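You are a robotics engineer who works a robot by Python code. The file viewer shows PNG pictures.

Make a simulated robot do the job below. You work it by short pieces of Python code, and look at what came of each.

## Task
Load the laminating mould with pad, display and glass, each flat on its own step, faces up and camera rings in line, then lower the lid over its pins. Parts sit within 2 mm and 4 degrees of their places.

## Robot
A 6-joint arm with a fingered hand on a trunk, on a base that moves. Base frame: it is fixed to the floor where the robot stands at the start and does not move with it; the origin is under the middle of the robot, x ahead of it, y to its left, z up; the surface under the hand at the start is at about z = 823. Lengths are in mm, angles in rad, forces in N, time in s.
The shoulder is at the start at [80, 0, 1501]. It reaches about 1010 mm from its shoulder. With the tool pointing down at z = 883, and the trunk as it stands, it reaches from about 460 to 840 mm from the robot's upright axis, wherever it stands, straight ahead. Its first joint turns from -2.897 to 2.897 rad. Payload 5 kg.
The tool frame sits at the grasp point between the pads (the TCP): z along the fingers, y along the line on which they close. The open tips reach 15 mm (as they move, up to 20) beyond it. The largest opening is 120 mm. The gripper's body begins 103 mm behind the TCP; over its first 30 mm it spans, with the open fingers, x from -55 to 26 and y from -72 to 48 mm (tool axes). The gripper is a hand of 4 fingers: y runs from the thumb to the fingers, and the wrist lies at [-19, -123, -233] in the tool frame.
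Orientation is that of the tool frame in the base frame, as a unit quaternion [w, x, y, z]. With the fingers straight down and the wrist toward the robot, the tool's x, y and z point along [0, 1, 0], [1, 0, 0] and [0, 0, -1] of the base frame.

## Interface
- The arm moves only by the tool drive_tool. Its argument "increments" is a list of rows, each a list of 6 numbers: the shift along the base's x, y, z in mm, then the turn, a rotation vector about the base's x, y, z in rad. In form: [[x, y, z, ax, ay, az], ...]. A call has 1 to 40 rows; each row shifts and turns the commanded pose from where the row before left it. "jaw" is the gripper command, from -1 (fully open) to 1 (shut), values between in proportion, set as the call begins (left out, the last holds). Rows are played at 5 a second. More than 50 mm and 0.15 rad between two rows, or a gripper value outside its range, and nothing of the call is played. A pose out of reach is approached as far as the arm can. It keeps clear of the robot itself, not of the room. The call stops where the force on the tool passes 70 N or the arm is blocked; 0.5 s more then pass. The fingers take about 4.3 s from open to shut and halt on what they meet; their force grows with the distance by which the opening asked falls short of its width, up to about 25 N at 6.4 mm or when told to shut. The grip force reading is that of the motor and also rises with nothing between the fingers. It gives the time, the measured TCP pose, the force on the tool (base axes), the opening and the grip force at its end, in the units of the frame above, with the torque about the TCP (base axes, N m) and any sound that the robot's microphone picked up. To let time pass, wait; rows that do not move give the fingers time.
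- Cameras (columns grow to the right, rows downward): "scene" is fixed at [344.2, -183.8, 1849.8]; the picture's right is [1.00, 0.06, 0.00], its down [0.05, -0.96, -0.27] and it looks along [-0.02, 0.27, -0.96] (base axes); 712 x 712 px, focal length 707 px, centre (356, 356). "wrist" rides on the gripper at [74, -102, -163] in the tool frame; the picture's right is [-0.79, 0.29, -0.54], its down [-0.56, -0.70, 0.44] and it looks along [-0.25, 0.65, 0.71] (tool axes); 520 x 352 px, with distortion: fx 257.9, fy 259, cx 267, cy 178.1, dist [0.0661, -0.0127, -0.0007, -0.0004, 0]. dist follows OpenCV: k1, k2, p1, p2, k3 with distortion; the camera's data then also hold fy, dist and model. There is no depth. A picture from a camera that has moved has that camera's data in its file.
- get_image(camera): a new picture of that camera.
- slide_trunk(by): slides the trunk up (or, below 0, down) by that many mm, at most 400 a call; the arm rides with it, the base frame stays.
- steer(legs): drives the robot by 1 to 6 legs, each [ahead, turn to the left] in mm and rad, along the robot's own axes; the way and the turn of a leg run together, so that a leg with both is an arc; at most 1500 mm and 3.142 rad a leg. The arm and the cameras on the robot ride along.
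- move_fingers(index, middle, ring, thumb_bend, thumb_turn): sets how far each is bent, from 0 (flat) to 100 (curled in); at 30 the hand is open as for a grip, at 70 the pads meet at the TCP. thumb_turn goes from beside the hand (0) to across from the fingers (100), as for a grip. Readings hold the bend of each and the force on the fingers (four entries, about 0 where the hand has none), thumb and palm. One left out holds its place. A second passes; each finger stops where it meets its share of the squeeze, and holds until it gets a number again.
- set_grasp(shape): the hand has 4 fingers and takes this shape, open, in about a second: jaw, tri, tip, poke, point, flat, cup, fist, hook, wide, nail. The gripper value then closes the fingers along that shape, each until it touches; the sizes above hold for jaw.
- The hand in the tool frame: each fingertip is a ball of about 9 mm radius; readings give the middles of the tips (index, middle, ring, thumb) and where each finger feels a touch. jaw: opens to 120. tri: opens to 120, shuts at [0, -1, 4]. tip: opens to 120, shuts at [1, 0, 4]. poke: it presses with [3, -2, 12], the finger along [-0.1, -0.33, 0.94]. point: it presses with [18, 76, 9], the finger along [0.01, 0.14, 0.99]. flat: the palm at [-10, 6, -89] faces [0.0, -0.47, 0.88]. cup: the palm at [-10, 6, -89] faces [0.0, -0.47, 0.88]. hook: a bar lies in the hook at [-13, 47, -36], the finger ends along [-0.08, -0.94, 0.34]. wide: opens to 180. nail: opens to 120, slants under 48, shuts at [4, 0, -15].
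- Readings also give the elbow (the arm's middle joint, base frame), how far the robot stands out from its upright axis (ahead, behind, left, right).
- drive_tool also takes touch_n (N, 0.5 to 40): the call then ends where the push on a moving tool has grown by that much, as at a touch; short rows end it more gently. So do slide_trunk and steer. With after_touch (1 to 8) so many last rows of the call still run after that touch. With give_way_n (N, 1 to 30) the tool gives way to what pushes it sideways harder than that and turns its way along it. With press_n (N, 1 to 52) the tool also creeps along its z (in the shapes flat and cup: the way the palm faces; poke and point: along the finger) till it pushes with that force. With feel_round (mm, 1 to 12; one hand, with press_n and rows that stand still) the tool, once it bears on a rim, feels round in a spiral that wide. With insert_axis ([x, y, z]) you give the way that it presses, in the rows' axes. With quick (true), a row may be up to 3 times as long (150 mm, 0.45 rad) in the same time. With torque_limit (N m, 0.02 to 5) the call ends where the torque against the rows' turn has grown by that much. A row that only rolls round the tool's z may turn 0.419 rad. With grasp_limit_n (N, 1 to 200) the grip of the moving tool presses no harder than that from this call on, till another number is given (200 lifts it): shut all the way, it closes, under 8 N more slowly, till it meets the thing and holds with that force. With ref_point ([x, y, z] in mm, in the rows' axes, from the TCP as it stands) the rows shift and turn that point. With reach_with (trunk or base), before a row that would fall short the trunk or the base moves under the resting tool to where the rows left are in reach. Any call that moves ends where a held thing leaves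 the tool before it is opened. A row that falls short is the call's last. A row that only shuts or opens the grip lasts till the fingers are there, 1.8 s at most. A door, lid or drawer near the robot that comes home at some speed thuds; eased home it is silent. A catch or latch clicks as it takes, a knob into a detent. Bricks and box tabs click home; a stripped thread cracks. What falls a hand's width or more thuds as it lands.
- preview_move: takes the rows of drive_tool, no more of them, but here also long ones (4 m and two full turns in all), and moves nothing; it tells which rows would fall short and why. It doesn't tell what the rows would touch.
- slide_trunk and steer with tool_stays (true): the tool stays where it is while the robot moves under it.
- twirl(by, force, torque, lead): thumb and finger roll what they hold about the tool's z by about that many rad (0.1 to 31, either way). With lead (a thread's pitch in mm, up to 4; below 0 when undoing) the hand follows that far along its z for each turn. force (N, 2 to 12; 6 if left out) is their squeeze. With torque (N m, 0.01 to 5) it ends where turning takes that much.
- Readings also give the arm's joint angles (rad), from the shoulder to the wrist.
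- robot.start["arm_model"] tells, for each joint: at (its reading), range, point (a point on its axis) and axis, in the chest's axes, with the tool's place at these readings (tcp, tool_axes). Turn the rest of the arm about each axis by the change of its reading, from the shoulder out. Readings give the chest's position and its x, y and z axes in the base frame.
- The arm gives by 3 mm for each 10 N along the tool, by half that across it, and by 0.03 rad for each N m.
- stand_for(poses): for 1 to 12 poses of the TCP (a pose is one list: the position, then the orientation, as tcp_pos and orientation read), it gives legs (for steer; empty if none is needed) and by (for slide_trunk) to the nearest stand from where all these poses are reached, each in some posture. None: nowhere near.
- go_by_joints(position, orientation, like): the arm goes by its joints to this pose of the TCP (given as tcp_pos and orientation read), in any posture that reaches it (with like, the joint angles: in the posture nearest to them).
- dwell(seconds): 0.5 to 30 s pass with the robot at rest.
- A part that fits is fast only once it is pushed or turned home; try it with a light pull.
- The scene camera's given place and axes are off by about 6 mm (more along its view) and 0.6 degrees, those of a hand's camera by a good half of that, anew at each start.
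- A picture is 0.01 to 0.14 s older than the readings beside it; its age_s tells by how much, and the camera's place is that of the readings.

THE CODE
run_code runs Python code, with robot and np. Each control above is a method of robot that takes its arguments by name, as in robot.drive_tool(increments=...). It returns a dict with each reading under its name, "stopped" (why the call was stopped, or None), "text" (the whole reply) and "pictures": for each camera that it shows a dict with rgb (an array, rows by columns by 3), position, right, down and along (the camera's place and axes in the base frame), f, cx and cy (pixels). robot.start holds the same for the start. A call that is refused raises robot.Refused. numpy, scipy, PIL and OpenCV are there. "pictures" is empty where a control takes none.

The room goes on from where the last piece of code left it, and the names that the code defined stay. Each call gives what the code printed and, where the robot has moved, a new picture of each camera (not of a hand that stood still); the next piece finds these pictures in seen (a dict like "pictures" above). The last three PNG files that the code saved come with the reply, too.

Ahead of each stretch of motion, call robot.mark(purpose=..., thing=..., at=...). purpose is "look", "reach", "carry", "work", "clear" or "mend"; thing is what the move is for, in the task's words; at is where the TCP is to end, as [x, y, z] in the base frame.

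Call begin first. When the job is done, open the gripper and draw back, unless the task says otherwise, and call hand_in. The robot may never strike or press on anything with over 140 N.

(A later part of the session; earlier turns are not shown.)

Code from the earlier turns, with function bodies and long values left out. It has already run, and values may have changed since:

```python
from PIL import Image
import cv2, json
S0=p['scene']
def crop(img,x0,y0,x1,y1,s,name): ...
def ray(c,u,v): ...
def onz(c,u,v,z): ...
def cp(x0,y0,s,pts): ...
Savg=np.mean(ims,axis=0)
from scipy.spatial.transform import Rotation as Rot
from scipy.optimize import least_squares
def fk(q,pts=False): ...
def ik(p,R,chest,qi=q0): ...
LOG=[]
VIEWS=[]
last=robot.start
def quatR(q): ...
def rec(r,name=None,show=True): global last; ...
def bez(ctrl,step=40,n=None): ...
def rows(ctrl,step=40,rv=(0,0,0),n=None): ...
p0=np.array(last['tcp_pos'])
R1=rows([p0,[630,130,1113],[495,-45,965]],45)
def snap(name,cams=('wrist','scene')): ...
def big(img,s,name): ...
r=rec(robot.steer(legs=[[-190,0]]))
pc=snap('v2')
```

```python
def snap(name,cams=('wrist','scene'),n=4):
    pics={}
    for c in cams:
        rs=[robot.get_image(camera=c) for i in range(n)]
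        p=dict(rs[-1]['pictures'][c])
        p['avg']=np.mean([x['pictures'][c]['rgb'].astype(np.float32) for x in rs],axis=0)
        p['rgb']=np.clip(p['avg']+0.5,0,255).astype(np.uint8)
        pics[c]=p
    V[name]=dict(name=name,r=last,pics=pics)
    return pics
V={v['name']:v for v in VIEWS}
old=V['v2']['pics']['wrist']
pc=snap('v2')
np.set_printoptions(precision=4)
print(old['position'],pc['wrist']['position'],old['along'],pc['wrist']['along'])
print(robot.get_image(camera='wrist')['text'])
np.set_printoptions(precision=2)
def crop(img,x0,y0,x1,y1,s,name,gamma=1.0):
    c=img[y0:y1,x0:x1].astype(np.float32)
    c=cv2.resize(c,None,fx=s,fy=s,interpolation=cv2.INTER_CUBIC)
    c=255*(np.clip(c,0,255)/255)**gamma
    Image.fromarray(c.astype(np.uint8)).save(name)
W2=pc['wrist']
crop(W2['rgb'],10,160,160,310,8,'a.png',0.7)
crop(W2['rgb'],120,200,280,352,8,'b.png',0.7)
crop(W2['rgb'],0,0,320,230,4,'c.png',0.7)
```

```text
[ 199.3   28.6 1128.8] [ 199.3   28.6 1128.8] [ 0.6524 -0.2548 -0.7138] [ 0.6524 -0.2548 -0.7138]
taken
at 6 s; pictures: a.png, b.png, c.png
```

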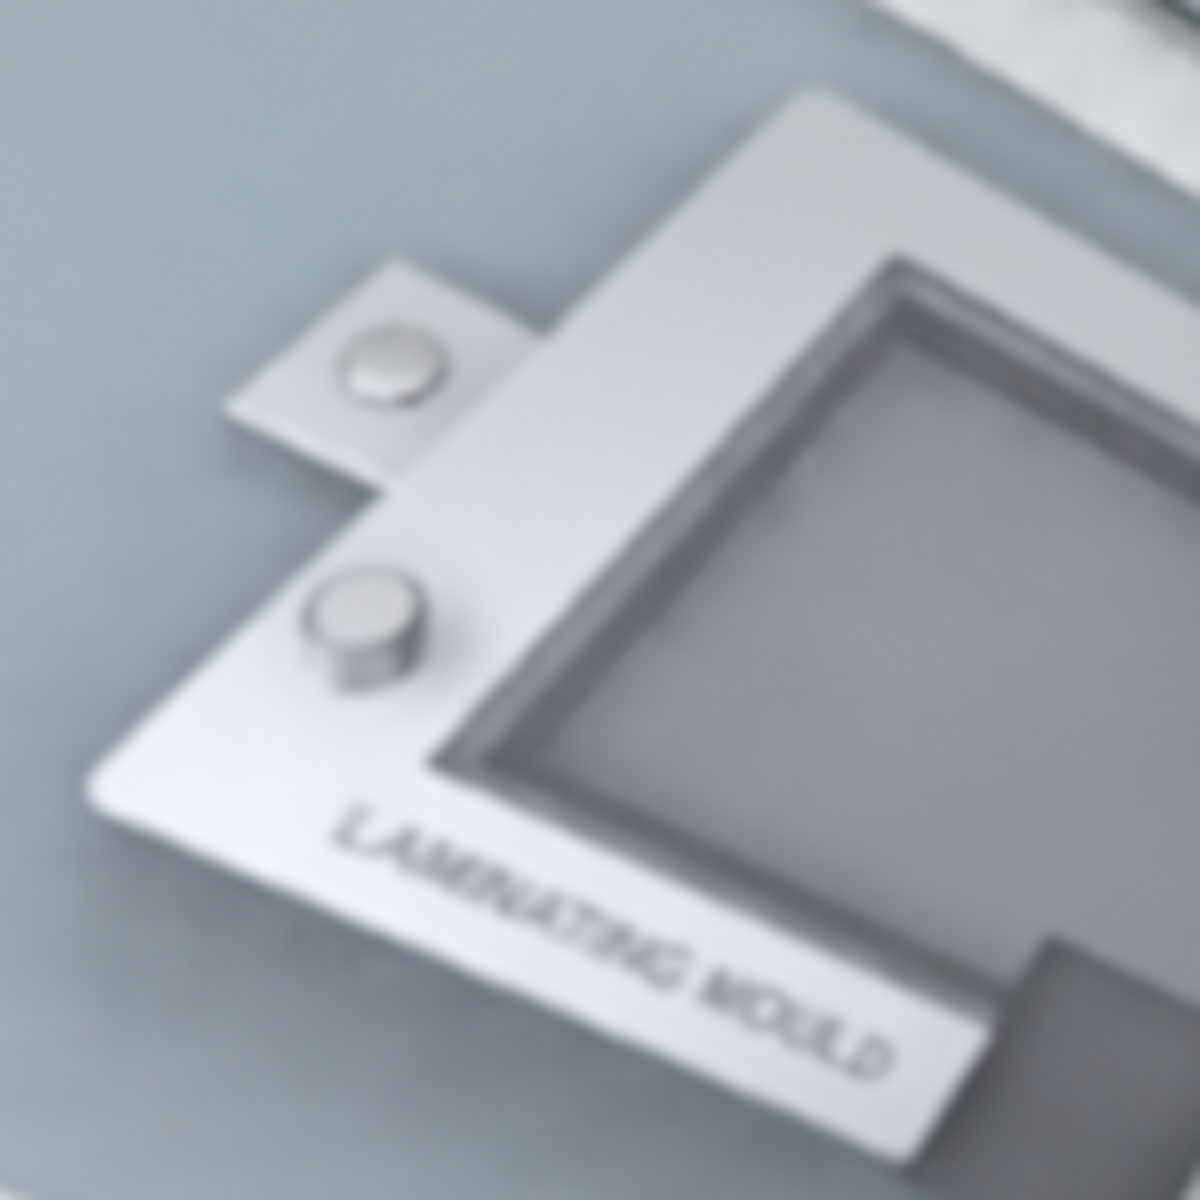

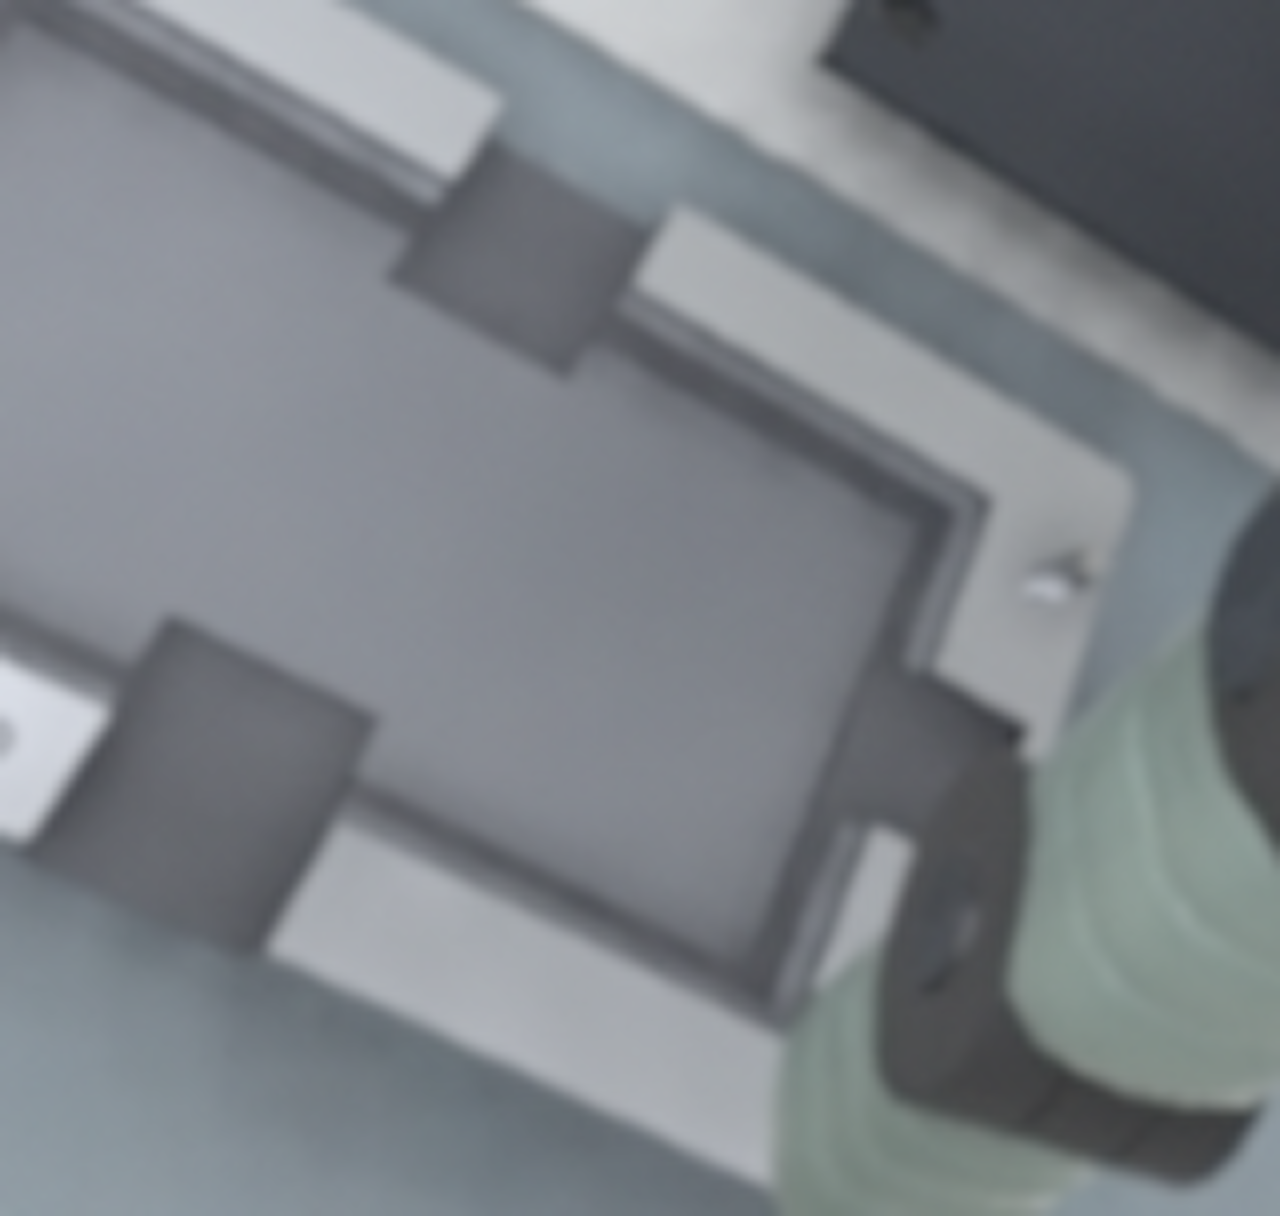

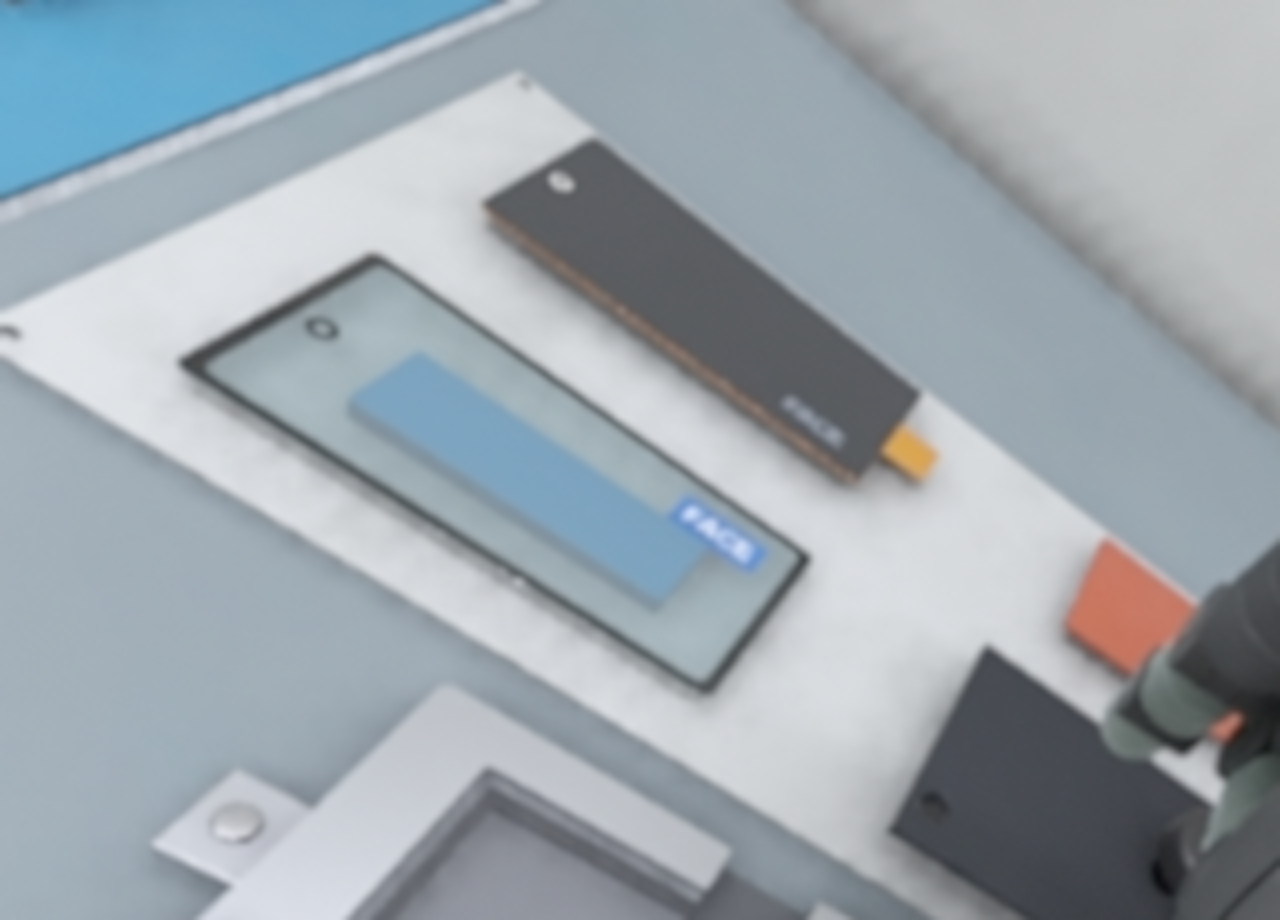

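```python
S0=dict(S0); S0['avg']=Savg.astype(np.float32); S0['rgb']=np.clip(Savg+.5,0,255).astype(np.uint8)
W1=V['v1']['pics']['wrist']
def D(x0,y0,s,d): return {k:cp(x0,y0,s,[v])[0] for k,v in d.items()}
oS={**D(280,330,6,dict(M1=(172,155),M2=(595,180),M3=(547,1020),P1=(224,246),P2=(528,263),P3=(491,918),N1=(262,517),N2=(458,530),N3=(451,647),N4=(252,636),T1=(342,96),T2=(436,102),sc=(386,132),bp=(257,186),sp=(453,966))),
 **D(385,280,6,dict(G1=(147,102),G2=(441,119),G3=(424,735),G4=(119,717),D1=(612,142),D2=(888,154),D3=(888,747),D4=(604,734),rd=(749,180),rg=(291,154),tc=(935,35),ts=(916,50),B1=(230,222),B2=(348,228),B4=(212,607))),
 **D(375,435,5,dict(L1=(111,50),L2=(428,70),A1=(562,178),A2=(782,190)))}
o2={**D(10,160,8,dict(M1=(80,795),M2=(815,80),P1=(425,767),P2=(897,250),T1=(218,408),T2=(396,256),sc=(393,367),bp=(363,610))),
 **D(120,200,8,dict(M3=(1137,480),P3=(992,497),N2=(388,275),N3=(565,381),N1=(172,615),N4=(378,717),sp=(1060,570))),
 **D(0,0,4,dict(G1=(178,362),G2=(373,250),G3=(812,557),G4=(708,694),D1=(482,205),D2=(594,136),D3=(921,395),D4=(853,478),rd=(560,182),rg=(321,328),L1=(892,828),L2=(987,645),A1=(1065,622),A2=(1108,537),tc=(521,69),ts=(525,83),B1=(349,400),B2=(419,350),B4=(657,600)))}
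o1=D(0,0,2.5,dict(D2=(106,239),D3=(431,442),D4=(346,549),rd=(52,294),A1=(552,654),A2=(597,550),L2=(459,714),G3=(277,655),tc=(45,178),ts=(46,192),B4=(70,768)))
def camR(c):
    R=np.array([c['right'],c['down'],c['along']]).T
    u,s,vt=np.linalg.svd(R); return u@vt
def adj(c,e):
    R=camR(c); c2=dict(c); c2['position']=np.array(c['position'])+R@e[:3]
    R2=R@Rot.from_rotvec(e[3:6]).as_matrix()
    c2['right'],c2['down'],c2['along']=R2.T
    return c2
def proj(c,P):
    P=np.asarray(P,float); d=P-c['position']
    z=d@c['along']; x=d@c['right']/z; y=d@c['down']/z
    if 'dist' in c:
        k1,k2,p1,p2,k3=c['dist']; r2=x*x+y*y; g=1+k1*r2+k2*r2*r2
        xd=x*g+2*p1*x*y+p2*(r2+2*x*x); yd=y*g+p1*(r2+2*y*y)+2*p2*x*y
        return np.stack([c['f']*xd+c['cx'],c['fy']*yd+c['cy']],-1)
    return np.stack([c['f']*x+c['cx'],c['f']*y+c['cy']],-1)
names=list(oS)
X0=np.array([onz(S0,*oS[k],840) for k in names])
def res(x):
    es,ew=x[:6],x[6:12]; X=dict(zip(names,x[12:].reshape(-1,3)))
    out=[es[:3]/[5,5,8],es[3:]/0.008,ew[:3]/2.5,ew[3:]/0.005]
    for c,o in [(adj(S0,es),oS),(adj(W1,ew),o1),(adj(W2,ew),o2)]:
        for k,v in o.items(): out.append((proj(c,X[k])-v)/0.4)
    return np.concatenate(out)
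s=least_squares(res,np.r_[np.zeros(12),X0.ravel()],loss='soft_l1',x_scale='jac')
print(s.x[:3],np.degrees(s.x[3:6]),s.x[6:9],np.degrees(s.x[9:12]),np.std(s.fun))
XP=dict(zip(names,s.x[12:].reshape(-1,3)))
for k in names: print(k,XP[k])
ES,EW=s.x[:6].copy(),s.x[6:12].copy()
```

```text
[-2.27 -2.1  -2.24] [-0.06 -0.85  0.05] [ 0.27 -0.02  0.71] [-0.13 -0.1   0.13] 0.6953972123314356
M1 [239.03  93.88 838.  ]
M2 [344.37  94.13 836.36]
M3 [ 343.5  -111.15  835.77]
P1 [253.56  72.29 835.8 ]
P2 [328.99  72.03 836.95]
P3 [328.84 -88.32 835.75]
N1 [266.96   6.33 826.6 ]
N2 [315.75   6.36 828.17]
N3 [315.46 -22.83 826.95]
N4 [266.86 -22.78 826.15]
T1 [279.41 116.15 823.82]
T2 [303.25 115.81 823.76]
sc [291.22 106.5  825.58]
bp [261.67  85.14 848.51]
sp [ 321.05 -100.3   842.86]
G1 [385.74 195.84 834.13]
G2 [460.65 197.87 831.06]
G3 [459.42  37.96 831.54]
G4 [385.27  37.97 834.1 ]
D1 [503.88 192.14 833.5 ]
D2 [573.83 194.18 831.05]
D3 [573.2   40.96 830.56]
D4 [505.8   42.   831.71]
rd [538.59 185.37 833.08]
rg [422.68 185.88 832.42]
tc [587.97 230.61 823.7 ]
ts [583.01 226.07 823.12]
B1 [408.05 167.16 830.22]
B2 [437.85 167.38 830.68]
B4 [407.58  66.91 830.24]
L1 [376.53 -32.06 839.93]
L2 [467.18 -32.73 839.66]
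A1 [508.14 -59.93 835.08]
A2 [569.14 -60.1  834.61]
at 6 s; pictures: none, as the robot has not moved
```

```python
def tips(r):
    R=quatR(r['orientation']); return np.array(r['tcp_pos'])+np.array(r['fingertips'])@R.T
def sphere_outline(c,C,rad):
    d=C-c['position']; L=np.linalg.norm(d); d=d/L
    a=np.cross(d,[0,0,1.]); a/=np.linalg.norm(a); b=np.cross(d,a)
    t=np.linspace(0,2*np.pi,60)[:,None]
    return C-d*rad*rad/L+rad*np.sqrt(1-rad*rad/L/L)*(np.cos(t)*a+np.sin(t)*b)
def overlay(c,curves,box,s,name,gamma=0.7,cols=None):
    x0,y0,x1,y1=box
    im=cv2.resize(c['rgb'][y0:y1,x0:x1].astype(np.float32),None,fx=s,fy=s,interpolation=cv2.INTER_CUBIC)
    im=(255*(np.clip(im,0,255)/255)**gamma).astype(np.uint8).copy()
    for i,P in enumerate(curves):
        uv=(proj(c,P)-[x0,y0]+0.5)*s-0.5
        col=cols[i] if cols else (255,255,0)
        cv2.polylines(im,[np.round(uv*16).astype(np.int32)],False,col,1,cv2.LINE_AA,4)
    Image.fromarray(im).save(name)
c=adj(W2,EW); tp=tips(V['v2']['r'])
cur=[sphere_outline(c,tp[i],9) for i in (0,3)]
overlay(c,cur,(260,140,340,210),12,'a.png')
overlay(c,cur,(200,280,290,352),12,'b.png')
```

```text
at 6 s; pictures: a.png, b.png
```

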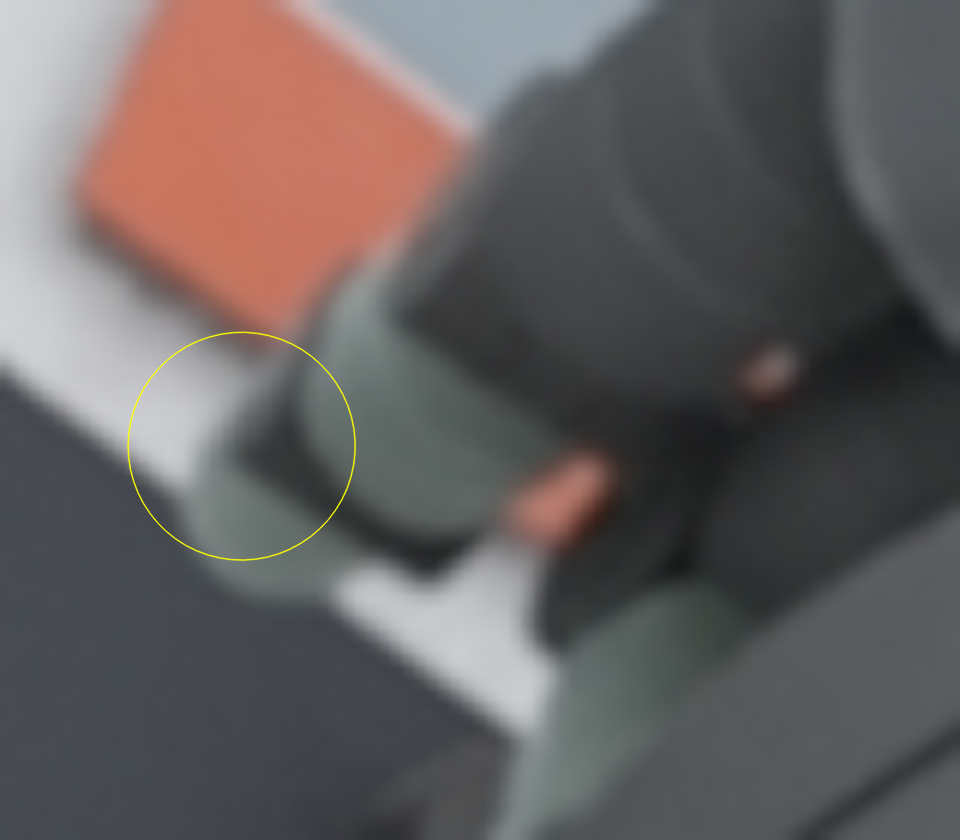

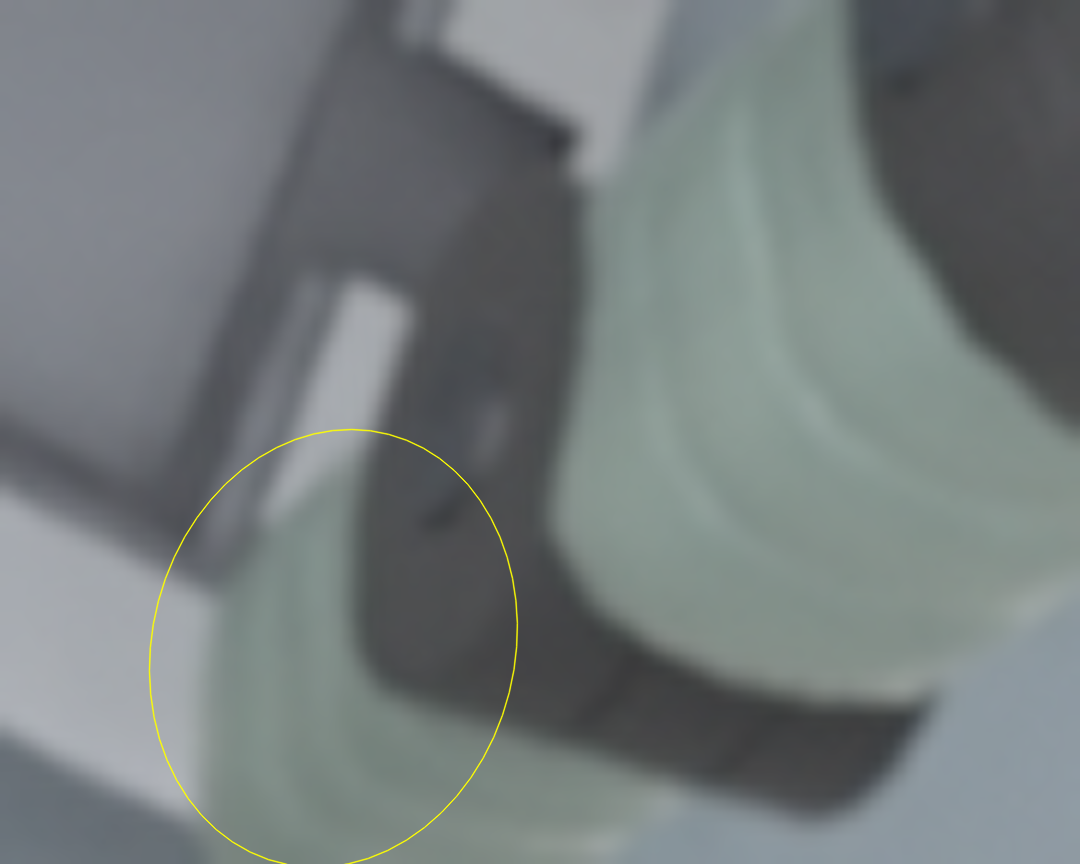

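```python
def jaw_for(w): return float(1-2*w/120)
def rv_to(Rt):
    return Rot.from_matrix(Rt@quatR(last['orientation']).T).as_rotvec()
tgt=[538,-130,895]
robot.mark(purpose='reach',thing='pad',at=tgt)
Rw=rows([last['tcp_pos'],[470,-110,960],tgt],45)
r=rec(robot.drive_tool(increments=Rw,jaw=jaw_for(80)))
pc=snap('v3')
W3=pc['wrist']
crop(W3['rgb'],60,100,360,352,4,'a.png',0.7)
```

```text
{'stopped': None, 'time': 8.4, 'tcp_pos': [539.9, -132.0, 896.1], 'orientation': [-0.001, 0.708, 0.707, 0.0], 'wrist_force': [0.1, -0.2, 0.8], 'ft_torque': [0.01, 0.05, -0.03], 'width': 81.3, 'gripper_force': 0.1, 'finger forces': [0.0, 0.0, 0.2, 0.1, 0.0, 0.1], 'fingertips': [[0.2, 49.1, 5.0], [-11.9, -3.4, -55.6], [-33.0, -8.4, -64.8], [-0.6, -50.6, 3.9]]}
at 8 s; pictures: scene, wrist, a.png
```

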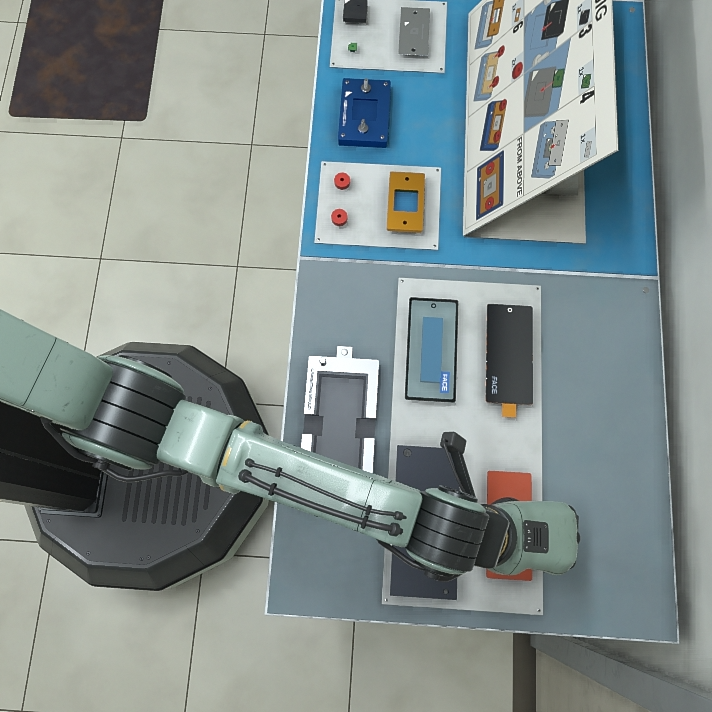

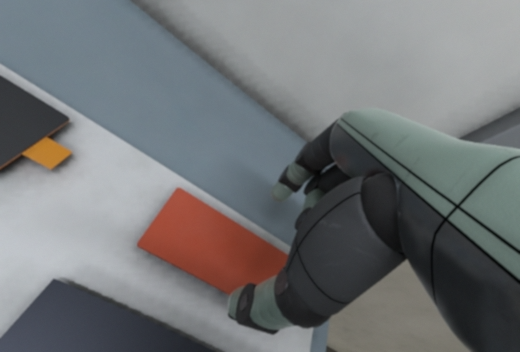

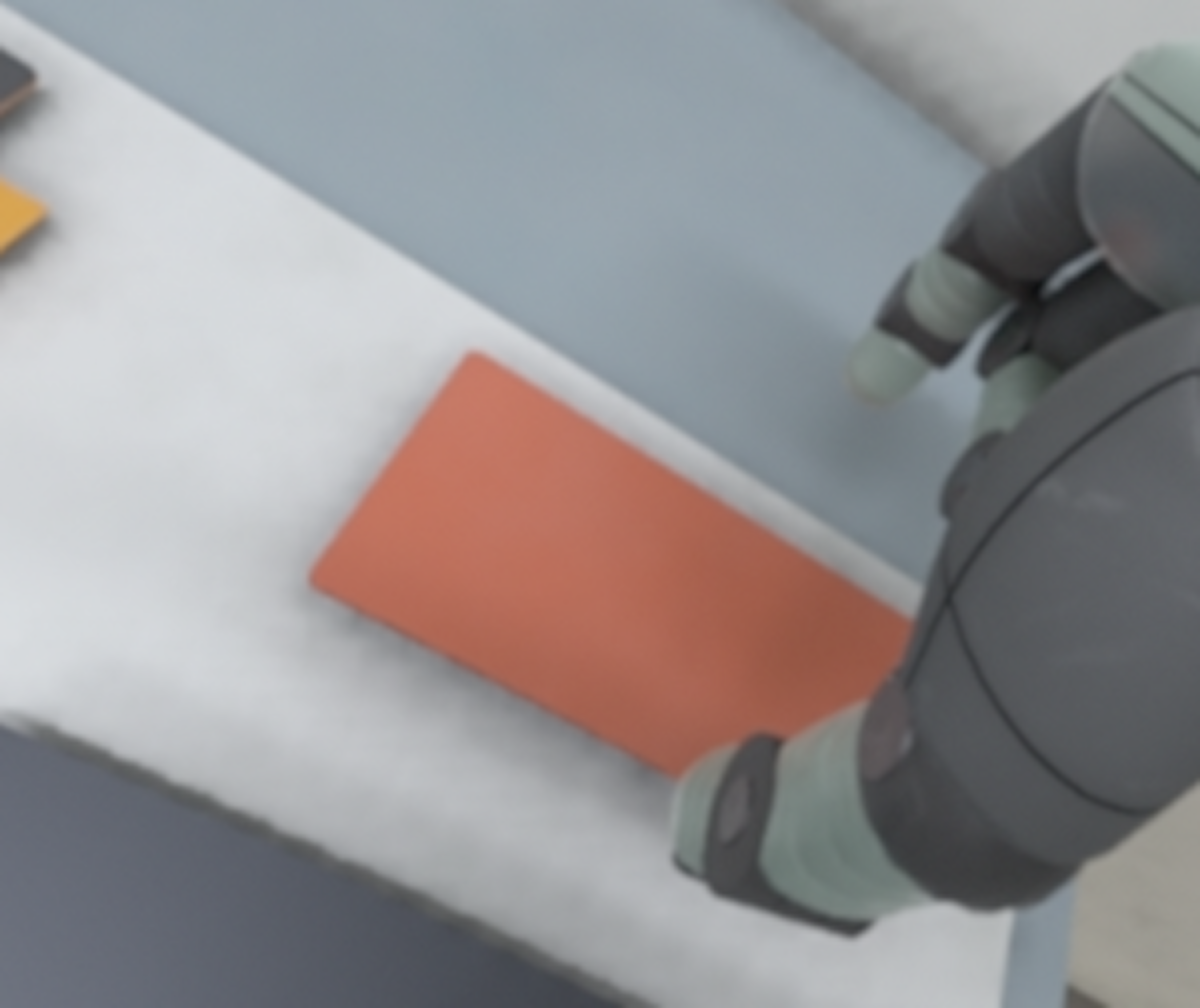

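```python
from scipy.ndimage import map_coordinates, gaussian_filter1d
PAR={}; PRI={}
def par(k,v,sig=None,mu=None):
    PAR[k]=float(v)
    if sig is not None: PRI[k]=(float(v if mu is None else mu),sig)
def addbox(n,x,y,z,w,l,t,ts=1.5):
    par(n+'.x',x,30);par(n+'.y',y,30);par(n+'.z',z,10);par(n+'.a',0,0.1);par(n+'.w',w,10);par(n+'.l',l,10);par(n+'.t',t,ts)
addbox('mould',291.3,-8.3,836,105,205,14)
par('pk.w',75.5,5);par('pk.l',160.3,5);par('nt.w',29,3);par('fl.z',827,5);par('fl.nw',48.6,3);par('tab.z',824,5);par('tab.w',24,3);par('tab.l',248,5)
addbox('pad',538.6,-133.5,835,62,147,3)
addbox('disp',539,117,832,69.5,153.5,1.5)
addbox('glass',422.8,117.5,832.5,74.5,159.5,1)
addbox('lid',421.8,-135,840,90.5,205,8,3)
addbox('tray',478,-9,823.5,220,480,2)
addbox('rest',422.8,117,830.3,30,100,7,3)
for i in range(6):
    par('es%d'%i,ES[i],[5,5,8,.008,.008,.008][i],0); par('ew%d'%i,EW[i],[2.5,2.5,3,.005,.005,.005][i],0)
CAM={}
def addview(n,c,r=None,sp=0.25,sr=0.001,mask=None,items=None):
    CAM[n]=dict(c=c,r=r,mask=mask,items=items)
    if 'dist' in c:
        for i in range(6): par('%s.e%d'%(n,i),0,sp if i<3 else sr)
def getcam(n,P):
    c=CAM[n]['c']
    if 'dist' not in c: return adj(c,np.array([P['es%d'%i] for i in range(6)]))
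    c=adj(c,np.array([P['ew%d'%i] for i in range(6)]))
    e=np.array([P['%s.e%d'%(n,i)] for i in range(6)]); t=np.array(CAM[n]['r']['tcp_pos'])
    R=Rot.from_rotvec(e[3:]).as_matrix()
    c['position']=t+e[:3]+R@(c['position']-t)
    for k in('right','down','along'): c[k]=R@c[k]
    return c
def toW(n,P,L):
    # L: local x,y and absolute z
    a=P[n+'.a']; L=np.array(L,float); ca,sa=np.cos(a),np.sin(a)
    z=L[...,2]+P.get(n+'.sx',0)*L[...,0]+P.get(n+'.sy',0)*L[...,1]
    return np.stack([P[n+'.x']+ca*L[...,0]-sa*L[...,1],P[n+'.y']+sa*L[...,0]+ca*L[...,1],z],-1)
def boxedges(n,P,cpos,bottom=True,m=4):
    d=n.split('@')[0]
    w,l,z,t=P[d+'.w']/2,P[d+'.l']/2,P[n+'.z'],P[d+'.t']; E={}
    rel=cpos[:2]-[P[n+'.x'],P[n+'.y']]
    for s,nm in((1,'+'),(-1,'-')):
        zz=z-t if (bottom and s*rel[0]>w) else z
        E[n+':x'+nm]=toW(n,P,[[s*w,-l+m,zz],[s*w,l-m,zz]])
        zz=z-t if (bottom and s*rel[1]>l) else z
        E[n+':y'+nm]=toW(n,P,[[-w+m,s*l,zz],[w-m,s*l,zz]])
    return E
def mouldedges(P):
    E={}; n='mould'; w,l,z=P['mould.w']/2,P['mould.l']/2,P['mould.z']; pw,pl,nw=P['pk.w']/2,P['pk.l']/2,P['nt.w']/2
    for s,a in((1,'+'),(-1,'-')):
        for u,b in((1,'+'),(-1,'-')):
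            E['mould:ox'+a+b]=toW(n,P,[[s*w,u*(nw+3),z],[s*w,u*(l-4),z]])
            E['mould:oy'+a+b]=toW(n,P,[[u*17,s*l,z],[u*(w-4),s*l,z]])
            E['pk:x'+a+b]=toW(n,P,[[s*pw,u*(nw+3),z],[s*pw,u*(pl-3),z]])
            E['pk:y'+a+b]=toW(n,P,[[u*(14 if s<0 else 1),s*pl,z],[u*(pw-3),s*pl,z]])
            E['mould:n'+a+b]=toW(n,P,[[s*(pw+3),u*nw,z],[s*(w-3),u*nw,z]])
            E['tab:x'+a+b]=toW(n,P,[[s*P['tab.w']/2,u*(l+6),P['tab.z']],[s*P['tab.w']/2,u*(P['tab.l']/2-3),P['tab.z']]])
        E['tab:y'+a]=toW(n,P,[[-9,s*P['tab.l']/2,P['tab.z']],[9,s*P['tab.l']/2,P['tab.z']]])
        E['fl:n'+a]=toW(n,P,[[s*P['fl.nw']/2,-nw+3,P['fl.z']],[s*P['fl.nw']/2,nw-3,P['fl.z']]])
    return E
def edges(vn,P,c):
    E={}; it=CAM[vn]['items']
    if any(i.split(':')[0] in('mould','pk','tab','fl') for i in it): E.update(mouldedges(P))
    for n in set(i.split(':')[0] for i in it):
        if n not in('mould','pk','tab','fl'): E.update(boxedges(n,P,c['position'],bottom=n.split('@')[0] in('pad','lid','disp')))
    return {k:v for k,v in E.items() if any((k.startswith(i) if ':' in i else k.split(':')[0]==i) for i in it)}
HAND=np.array([[520,135],[400,105],[340,100],[300,140],[262,185],[270,210],[285,215],[275,262],[222,288],[208,352],[520,352]])
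def mkmask(shape,polys):
    m=np.ones(shape[:2],np.uint8)
    for p in polys: cv2.fillPoly(m,[np.array(p,np.int32)],0)
    m[:4]=0;m[-4:]=0;m[:,:4]=0;m[:,-4:]=0
    return m
OBS={}
def measure(vn,rad=3.0,thr=4):
    c=getcam(vn,PAR); img=CAM[vn]['c'].get('avg',CAM[vn]['c']['rgb'].astype(np.float32)); mask=CAM[vn]['mask']; out={}
    ss=np.arange(-rad-1.5,rad+1.51,0.1)
    for k,(A,B) in edges(vn,PAR,c).items():
        if min((A-c['position'])@c['along'],(B-c['position'])@c['along'])<20: 
            pass
        L=np.linalg.norm(B-A); ts=np.linspace(0,1,max(3,int(L/2)))
        X=A+ts[:,None]*(B-A); d=X-c['position']; ok=(d@c['along'])>0.55*np.linalg.norm(d,axis=1)
        uv=proj(c,X); tg=proj(c,X+(B-A)/L*0.1)-uv; tg/=np.linalg.norm(tg,axis=1)[:,None]; nr=np.c_[-tg[:,1],tg[:,0]]
        O=[]
        for t,p,n_,o in zip(ts,uv,nr,ok):
            if not(o and 0<=p[0]<img.shape[1]-1 and 0<=p[1]<img.shape[0]-1) or not mask[int(p[1]+.5),int(p[0]+.5)]: continue
            q=p+ss[:,None]*n_
            pr=np.array([map_coordinates(img[...,ch],[q[:,1],q[:,0]],order=1,mode='nearest') for ch in range(3)])
            g=np.linalg.norm(gaussian_filter1d(pr,6,axis=1,order=1),axis=0)*10
            i=15+np.argmax(g[15:-15])
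            if i<=15 or i>=len(g)-16 or g[i]<thr: continue
            di=0.5*(g[i-1]-g[i+1])/(g[i-1]-2*g[i]+g[i+1])
            O.append(np.r_[t,p+(ss[i]+0.1*di)*n_,n_])
        if len(O)>=3: out[k]=np.array(O)
    OBS[vn]=out
EXTRA=[]
def resid(P,detail=False,views=None):
    out=[]; det={}
    for vn in (views or OBS):
        c=getcam(vn,P); E=edges(vn,P,c)
        for k,O in OBS[vn].items():
            if k not in E: continue
            A,B=E[k]; uv=proj(c,A+O[:,:1]*(B-A)); r=((uv-O[:,1:3])*O[:,3:5]).sum(1)
            det[(vn,k)]=r
            r=np.sign(r)*0.4*np.sqrt(2*(np.sqrt(1+(r/0.4)**2)-1))
            out.append(r/np.sqrt(0.25**2+len(r)*0.1**2))
    if detail: return det
    for f in EXTRA: out.append(np.atleast_1d(f(P)))
    out.append(np.array([(P[k]-m)/s for k,(m,s) in PRI.items()]))
    return np.concatenate(out)
SD={}
def solve(keys=None,views=None,it=4):
    keys=keys or list(PAR)
    sc=np.array([1e-3 if PRI[k][1]<0.15 else 0.3 for k in keys])
    for _ in range(it):
        r0=resid(PAR,views=views); J=np.zeros((len(r0),len(keys)))
        for j,k in enumerate(keys):
            P=dict(PAR); P[k]+=sc[j]*1e-3; J[:,j]=(resid(P,views=views)-r0)/1e-3
        H=J.T@J; dx=-np.linalg.solve(H,J.T@r0)
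        for st in(1,.6,.3,.1):
            P=dict(PAR)
            for j,k in enumerate(keys): P[k]+=st*dx[j]*sc[j]
            if (resid(P,views=views)**2).sum()<(r0**2).sum(): PAR.update(P); break
    C=np.linalg.inv(H)
    for j,k in enumerate(keys): SD[k]=np.sqrt(C[j,j])*sc[j]
    return (resid(PAR,views=views)**2).sum()
def show(*pre):
    for p in pre:
        print(p,'  '.join('%s=%.2f(%.2f)'%(k[len(p):],*((np.degrees(PAR[k]),np.degrees(SD.get(k,0))) if PRI[k][1]<0.15 else (PAR[k],SD.get(k,0)))) for k in PAR if k.startswith(p)))
ALL=['mould','pk','tab','fl','pad','disp','glass','lid','tray','rest']
addview('S0',S0,mask=mkmask((712,712),[]),items=ALL)
wm=mkmask((352,520),[HAND])
addview('v1',W1,V['v1']['r'],sp=0.6,sr=0.0015,mask=wm,items=['pad','disp','glass','lid','tray:x+','tray:y+','rest'])
addview('v2',W2,V['v2']['r'],mask=mkmask((352,520),[HAND]),items=['mould','pk','tab','fl','pad','disp','glass','lid','tray:x-','tray:y+','rest'])
addview('v3',W3,V['v3']['r'],mask=wm,items=['pad','disp','lid:y+','tray:x+'])
import time; t0=time.time()
for rad in(4,2.5,1.5):
    for vn in CAM: measure(vn,rad)
    print(solve(it=3),time.time()-t0)
show('es','ew','mould.','pk.','nt.','fl.','tab.','pad.','disp.','glass.','lid.','tray.','rest.','v1.','v2.','v3.')
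def report(vn,lim=0.2):
    print(vn,[(k[1],len(r),round(np.median(r),2),round(np.std(r),2)) for k,r in resid(PAR,True,[vn]).items() if abs(np.median(r))>lim or np.std(r)>0.45])
for vn in CAM: report(vn)
```

```text
1177.3923372537856 2.0376341342926025
930.952453285719 4.055695533752441
672.6936682176502 6.060840368270874
es 0=-5.90(3.01)  1=2.06(2.83)  2=2.51(2.34)  3=0.27(0.13)  4=-0.57(0.14)  5=-0.12(0.09)
ew 0=-0.06(2.13)  1=-1.17(2.15)  2=1.95(2.25)  3=0.14(0.09)  4=-0.20(0.10)  5=0.29(0.09)
mould. x=293.01(2.42)  y=-6.01(2.32)  z=837.62(1.85)  a=-0.11(0.10)  w=104.62(0.19)  l=204.66(0.37)  t=14.00(1.50)
pk. w=75.36(0.15)  l=160.61(0.30)
nt. w=29.31(0.15)
fl. z=828.88(1.87)  nw=48.16(0.17)
tab. z=824.47(1.87)  w=23.37(0.15)  l=247.33(0.48)
pad. x=539.70(2.44)  y=-130.28(2.36)  z=834.81(1.93)  a=-0.03(0.14)  w=61.32(0.30)  l=146.07(0.33)  t=5.96(0.61)
disp. x=540.01(2.46)  y=119.49(2.41)  z=833.81(1.93)  a=-0.13(0.14)  w=66.38(0.33)  l=152.15(0.37)  t=7.88(0.54)
glass. x=423.31(2.44)  y=118.41(2.37)  z=836.05(1.89)  a=-0.24(0.13)  w=73.62(0.18)  l=158.68(0.34)  t=1.00(1.50)
lid. x=422.96(2.41)  y=-131.63(2.33)  z=841.45(1.90)  a=-0.06(0.13)  w=90.06(0.27)  l=204.04(0.39)  t=4.32(0.55)
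tray. x=478.04(2.44)  y=-6.18(2.38)  z=823.94(1.90)  a=-0.14(0.10)  w=219.77(0.39)  l=480.52(0.87)  t=2.00(1.50)
rest. x=423.77(2.45)  y=121.00(2.37)  z=825.99(1.89)  a=0.03(0.19)  w=31.23(0.13)  l=102.12(0.27)  t=7.00(3.00)
v1. e0=-1.10(0.30)  e1=0.13(0.31)  e2=-0.76(0.34)  e3=0.08(0.06)  e4=0.05(0.08)  e5=0.11(0.05)
v2. e0=0.02(0.24)  e1=0.07(0.24)  e2=-0.02(0.23)  e3=-0.06(0.05)  e4=0.00(0.05)  e5=0.03(0.04)
v3. e0=0.19(0.24)  e1=-0.08(0.24)  e2=0.15(0.23)  e3=0.04(0.05)  e4=-0.02(0.06)  e5=-0.08(0.05)
S0 [('tab:x++', 6, np.float64(0.33), np.float64(0.11)), ('tab:x+-', 6, np.float64(-0.2), np.float64(0.14)), ('rest:y+', 11, np.float64(-0.34), np.float64(0.14)), ('rest:x-', 46, np.float64(-0.2), np.float64(0.26)), ('rest:y-', 11, np.float64(-1.03), np.float64(0.48)), ('pad:y+', 26, np.float64(0.26), np.float64(0.15)), ('pad:x-', 69, np.float64(0.22), np.float64(0.21)), ('disp:x-', 72, np.float64(0.52), np.float64(0.21)), ('disp:y-', 29, np.float64(0.35), np.float64(0.22)), ('glass:x+', 75, np.float64(-0.32), np.float64(0.12)), ('glass:y+', 32, np.float64(0.28), np.float64(0.14)), ('glass:y-', 32, np.float64(-0.23), np.float64(0.15))]
v1 [('rest:x+', 17, np.float64(0.16), np.float64(0.57)), ('pad:x-', 17, np.float64(-0.4), np.float64(0.16)), ('disp:x-', 60, np.float64(-0.89), np.float64(0.21))]
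v2 [('rest:x+', 5, np.float64(-2.18), np.float64(0.13)), ('rest:y+', 11, np.float64(0.21), np.float64(0.19)), ('rest:x-', 44, np.float64(0.22), np.float64(0.08)), ('rest:y-', 11, np.float64(0.43), np.float64(0.76)), ('pad:y+', 26, np.float64(-0.36), np.float64(0.11)), ('pad:x-', 12, np.float64(1.0), np.float64(0.15)), ('disp:x+', 72, np.float64(-0.26), np.float64(0.06)), ('disp:x-', 72, np.float64(0.77), np.float64(0.16)), ('glass:x+', 75, np.float64(0.26), np.float64(0.09)), ('glass:x-', 43, np.float64(-1.76), np.float64(0.88)), ('lid:y+', 41, np.float64(-0.26), np.float64(0.04))]
v3 [('disp:y-', 19, np.float64(0.13), np.float64(0.77))]
at 8 s; pictures: none, as the robot has not moved
```

```python
CAM['S0']['items']=['mould','pk','tab','fl','pad','disp','glass','lid','tray']
CAM['v1']['items']=['pad:x+','pad:y+','disp:x+','disp:y','lid','tray:x+','tray:y+']
CAM['v2']['items']=['mould','pk','tab','fl','pad:x+','pad:y+','disp:x+','disp:y+','lid','tray:x-','tray:y+']
CAM['v3']['items']=['pad:x+','pad:y+','disp:x+','lid:y+','tray:x+']
par('disp.t',1.5,0.5); par('pad.t',3,1); PAR['disp.w']=69.5; PAR['disp.x']=539; par('glass.z',833,0.5)
for rad in(3,2,1.5):
    for vn in CAM: measure(vn,rad)
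    print(solve(it=3))
show('es','ew','mould.','pk.','nt.','fl.','tab.','pad.','disp.','glass.','lid.','tray.','v1.','v2.','v3.')
def report(vn,lim=0.2):
    print(vn,[(k[1],len(r),round(float(np.median(r)),2),round(float(np.std(r)),2)) for k,r in resid(PAR,True,[vn]).items() if abs(np.median(r))>lim or np.std(r)>0.45])
for vn in CAM: report(vn)
c=getcam('v3',PAR); tp=tips(V['v3']['r'])
cur=[sphere_outline(c,tp[i],9) for i in (0,3)]
overlay(c,cur,(255,155,325,215),14,'a.png')
overlay(c,cur,(210,270,290,340),14,'b.png')
c=getcam('S0',PAR); tp=tips(robot.start)
cur=[sphere_outline(c,tp[i],9) for i in range(4)]
overlay(c,cur,(570,110,712,200),9,'c.png')
```

```text
272.1811724284938
167.5373258808726
157.14054808737566
es 0=-7.11(3.06)  1=-0.29(2.92)  2=6.38(2.52)  3=0.13(0.14)  4=-0.56(0.14)  5=-0.47(0.08)
ew 0=0.37(2.15)  1=-0.91(2.17)  2=2.68(2.31)  3=0.20(0.09)  4=-0.39(0.10)  5=0.00(0.09)
mould. x=292.76(2.43)  y=-6.18(2.34)  z=838.19(1.93)  a=0.22(0.09)  w=104.16(0.22)  l=203.81(0.44)  t=14.00(1.50)
pk. w=75.03(0.17)  l=159.94(0.35)
nt. w=29.19(0.15)
fl. z=829.45(1.95)  nw=47.95(0.18)
tab. z=824.98(1.95)  w=23.27(0.15)  l=246.33(0.56)
pad. x=539.01(2.45)  y=-128.30(2.35)  z=835.03(2.03)  a=0.38(0.14)  w=62.11(0.29)  l=145.92(0.35)  t=2.78(0.65)
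disp. x=537.27(2.48)  y=119.86(2.43)  z=834.16(2.02)  a=0.17(0.13)  w=68.16(0.28)  l=152.20(0.42)  t=1.51(0.48)
glass. x=422.20(2.44)  y=119.59(2.46)  z=833.00(0.50)  a=0.20(0.16)  w=74.26(0.29)  l=159.14(0.51)  t=1.00(1.50)
lid. x=422.98(2.42)  y=-130.55(2.34)  z=841.67(1.98)  a=0.25(0.12)  w=90.02(0.29)  l=203.22(0.46)  t=3.79(0.55)
tray. x=477.15(2.45)  y=-5.39(2.40)  z=824.42(1.99)  a=0.20(0.10)  w=219.12(0.44)  l=478.50(1.04)  t=2.00(1.50)
v1. e0=-1.50(0.35)  e1=1.13(0.30)  e2=-0.38(0.38)  e3=0.09(0.06)  e4=0.10(0.08)  e5=0.06(0.05)
v2. e0=0.10(0.24)  e1=0.11(0.24)  e2=-0.01(0.23)  e3=-0.06(0.05)  e4=-0.02(0.05)  e5=0.04(0.04)
v3. e0=0.18(0.24)  e1=-0.31(0.24)  e2=0.07(0.24)  e3=0.03(0.05)  e4=-0.02(0.06)  e5=-0.06(0.05)
S0 [('tab:x++', 6, 0.32, 0.11), ('tab:x+-', 6, -0.2, 0.14)]
v1 []
v2 []
v3 []
at 8 s; pictures: a.png, b.png, c.png
```

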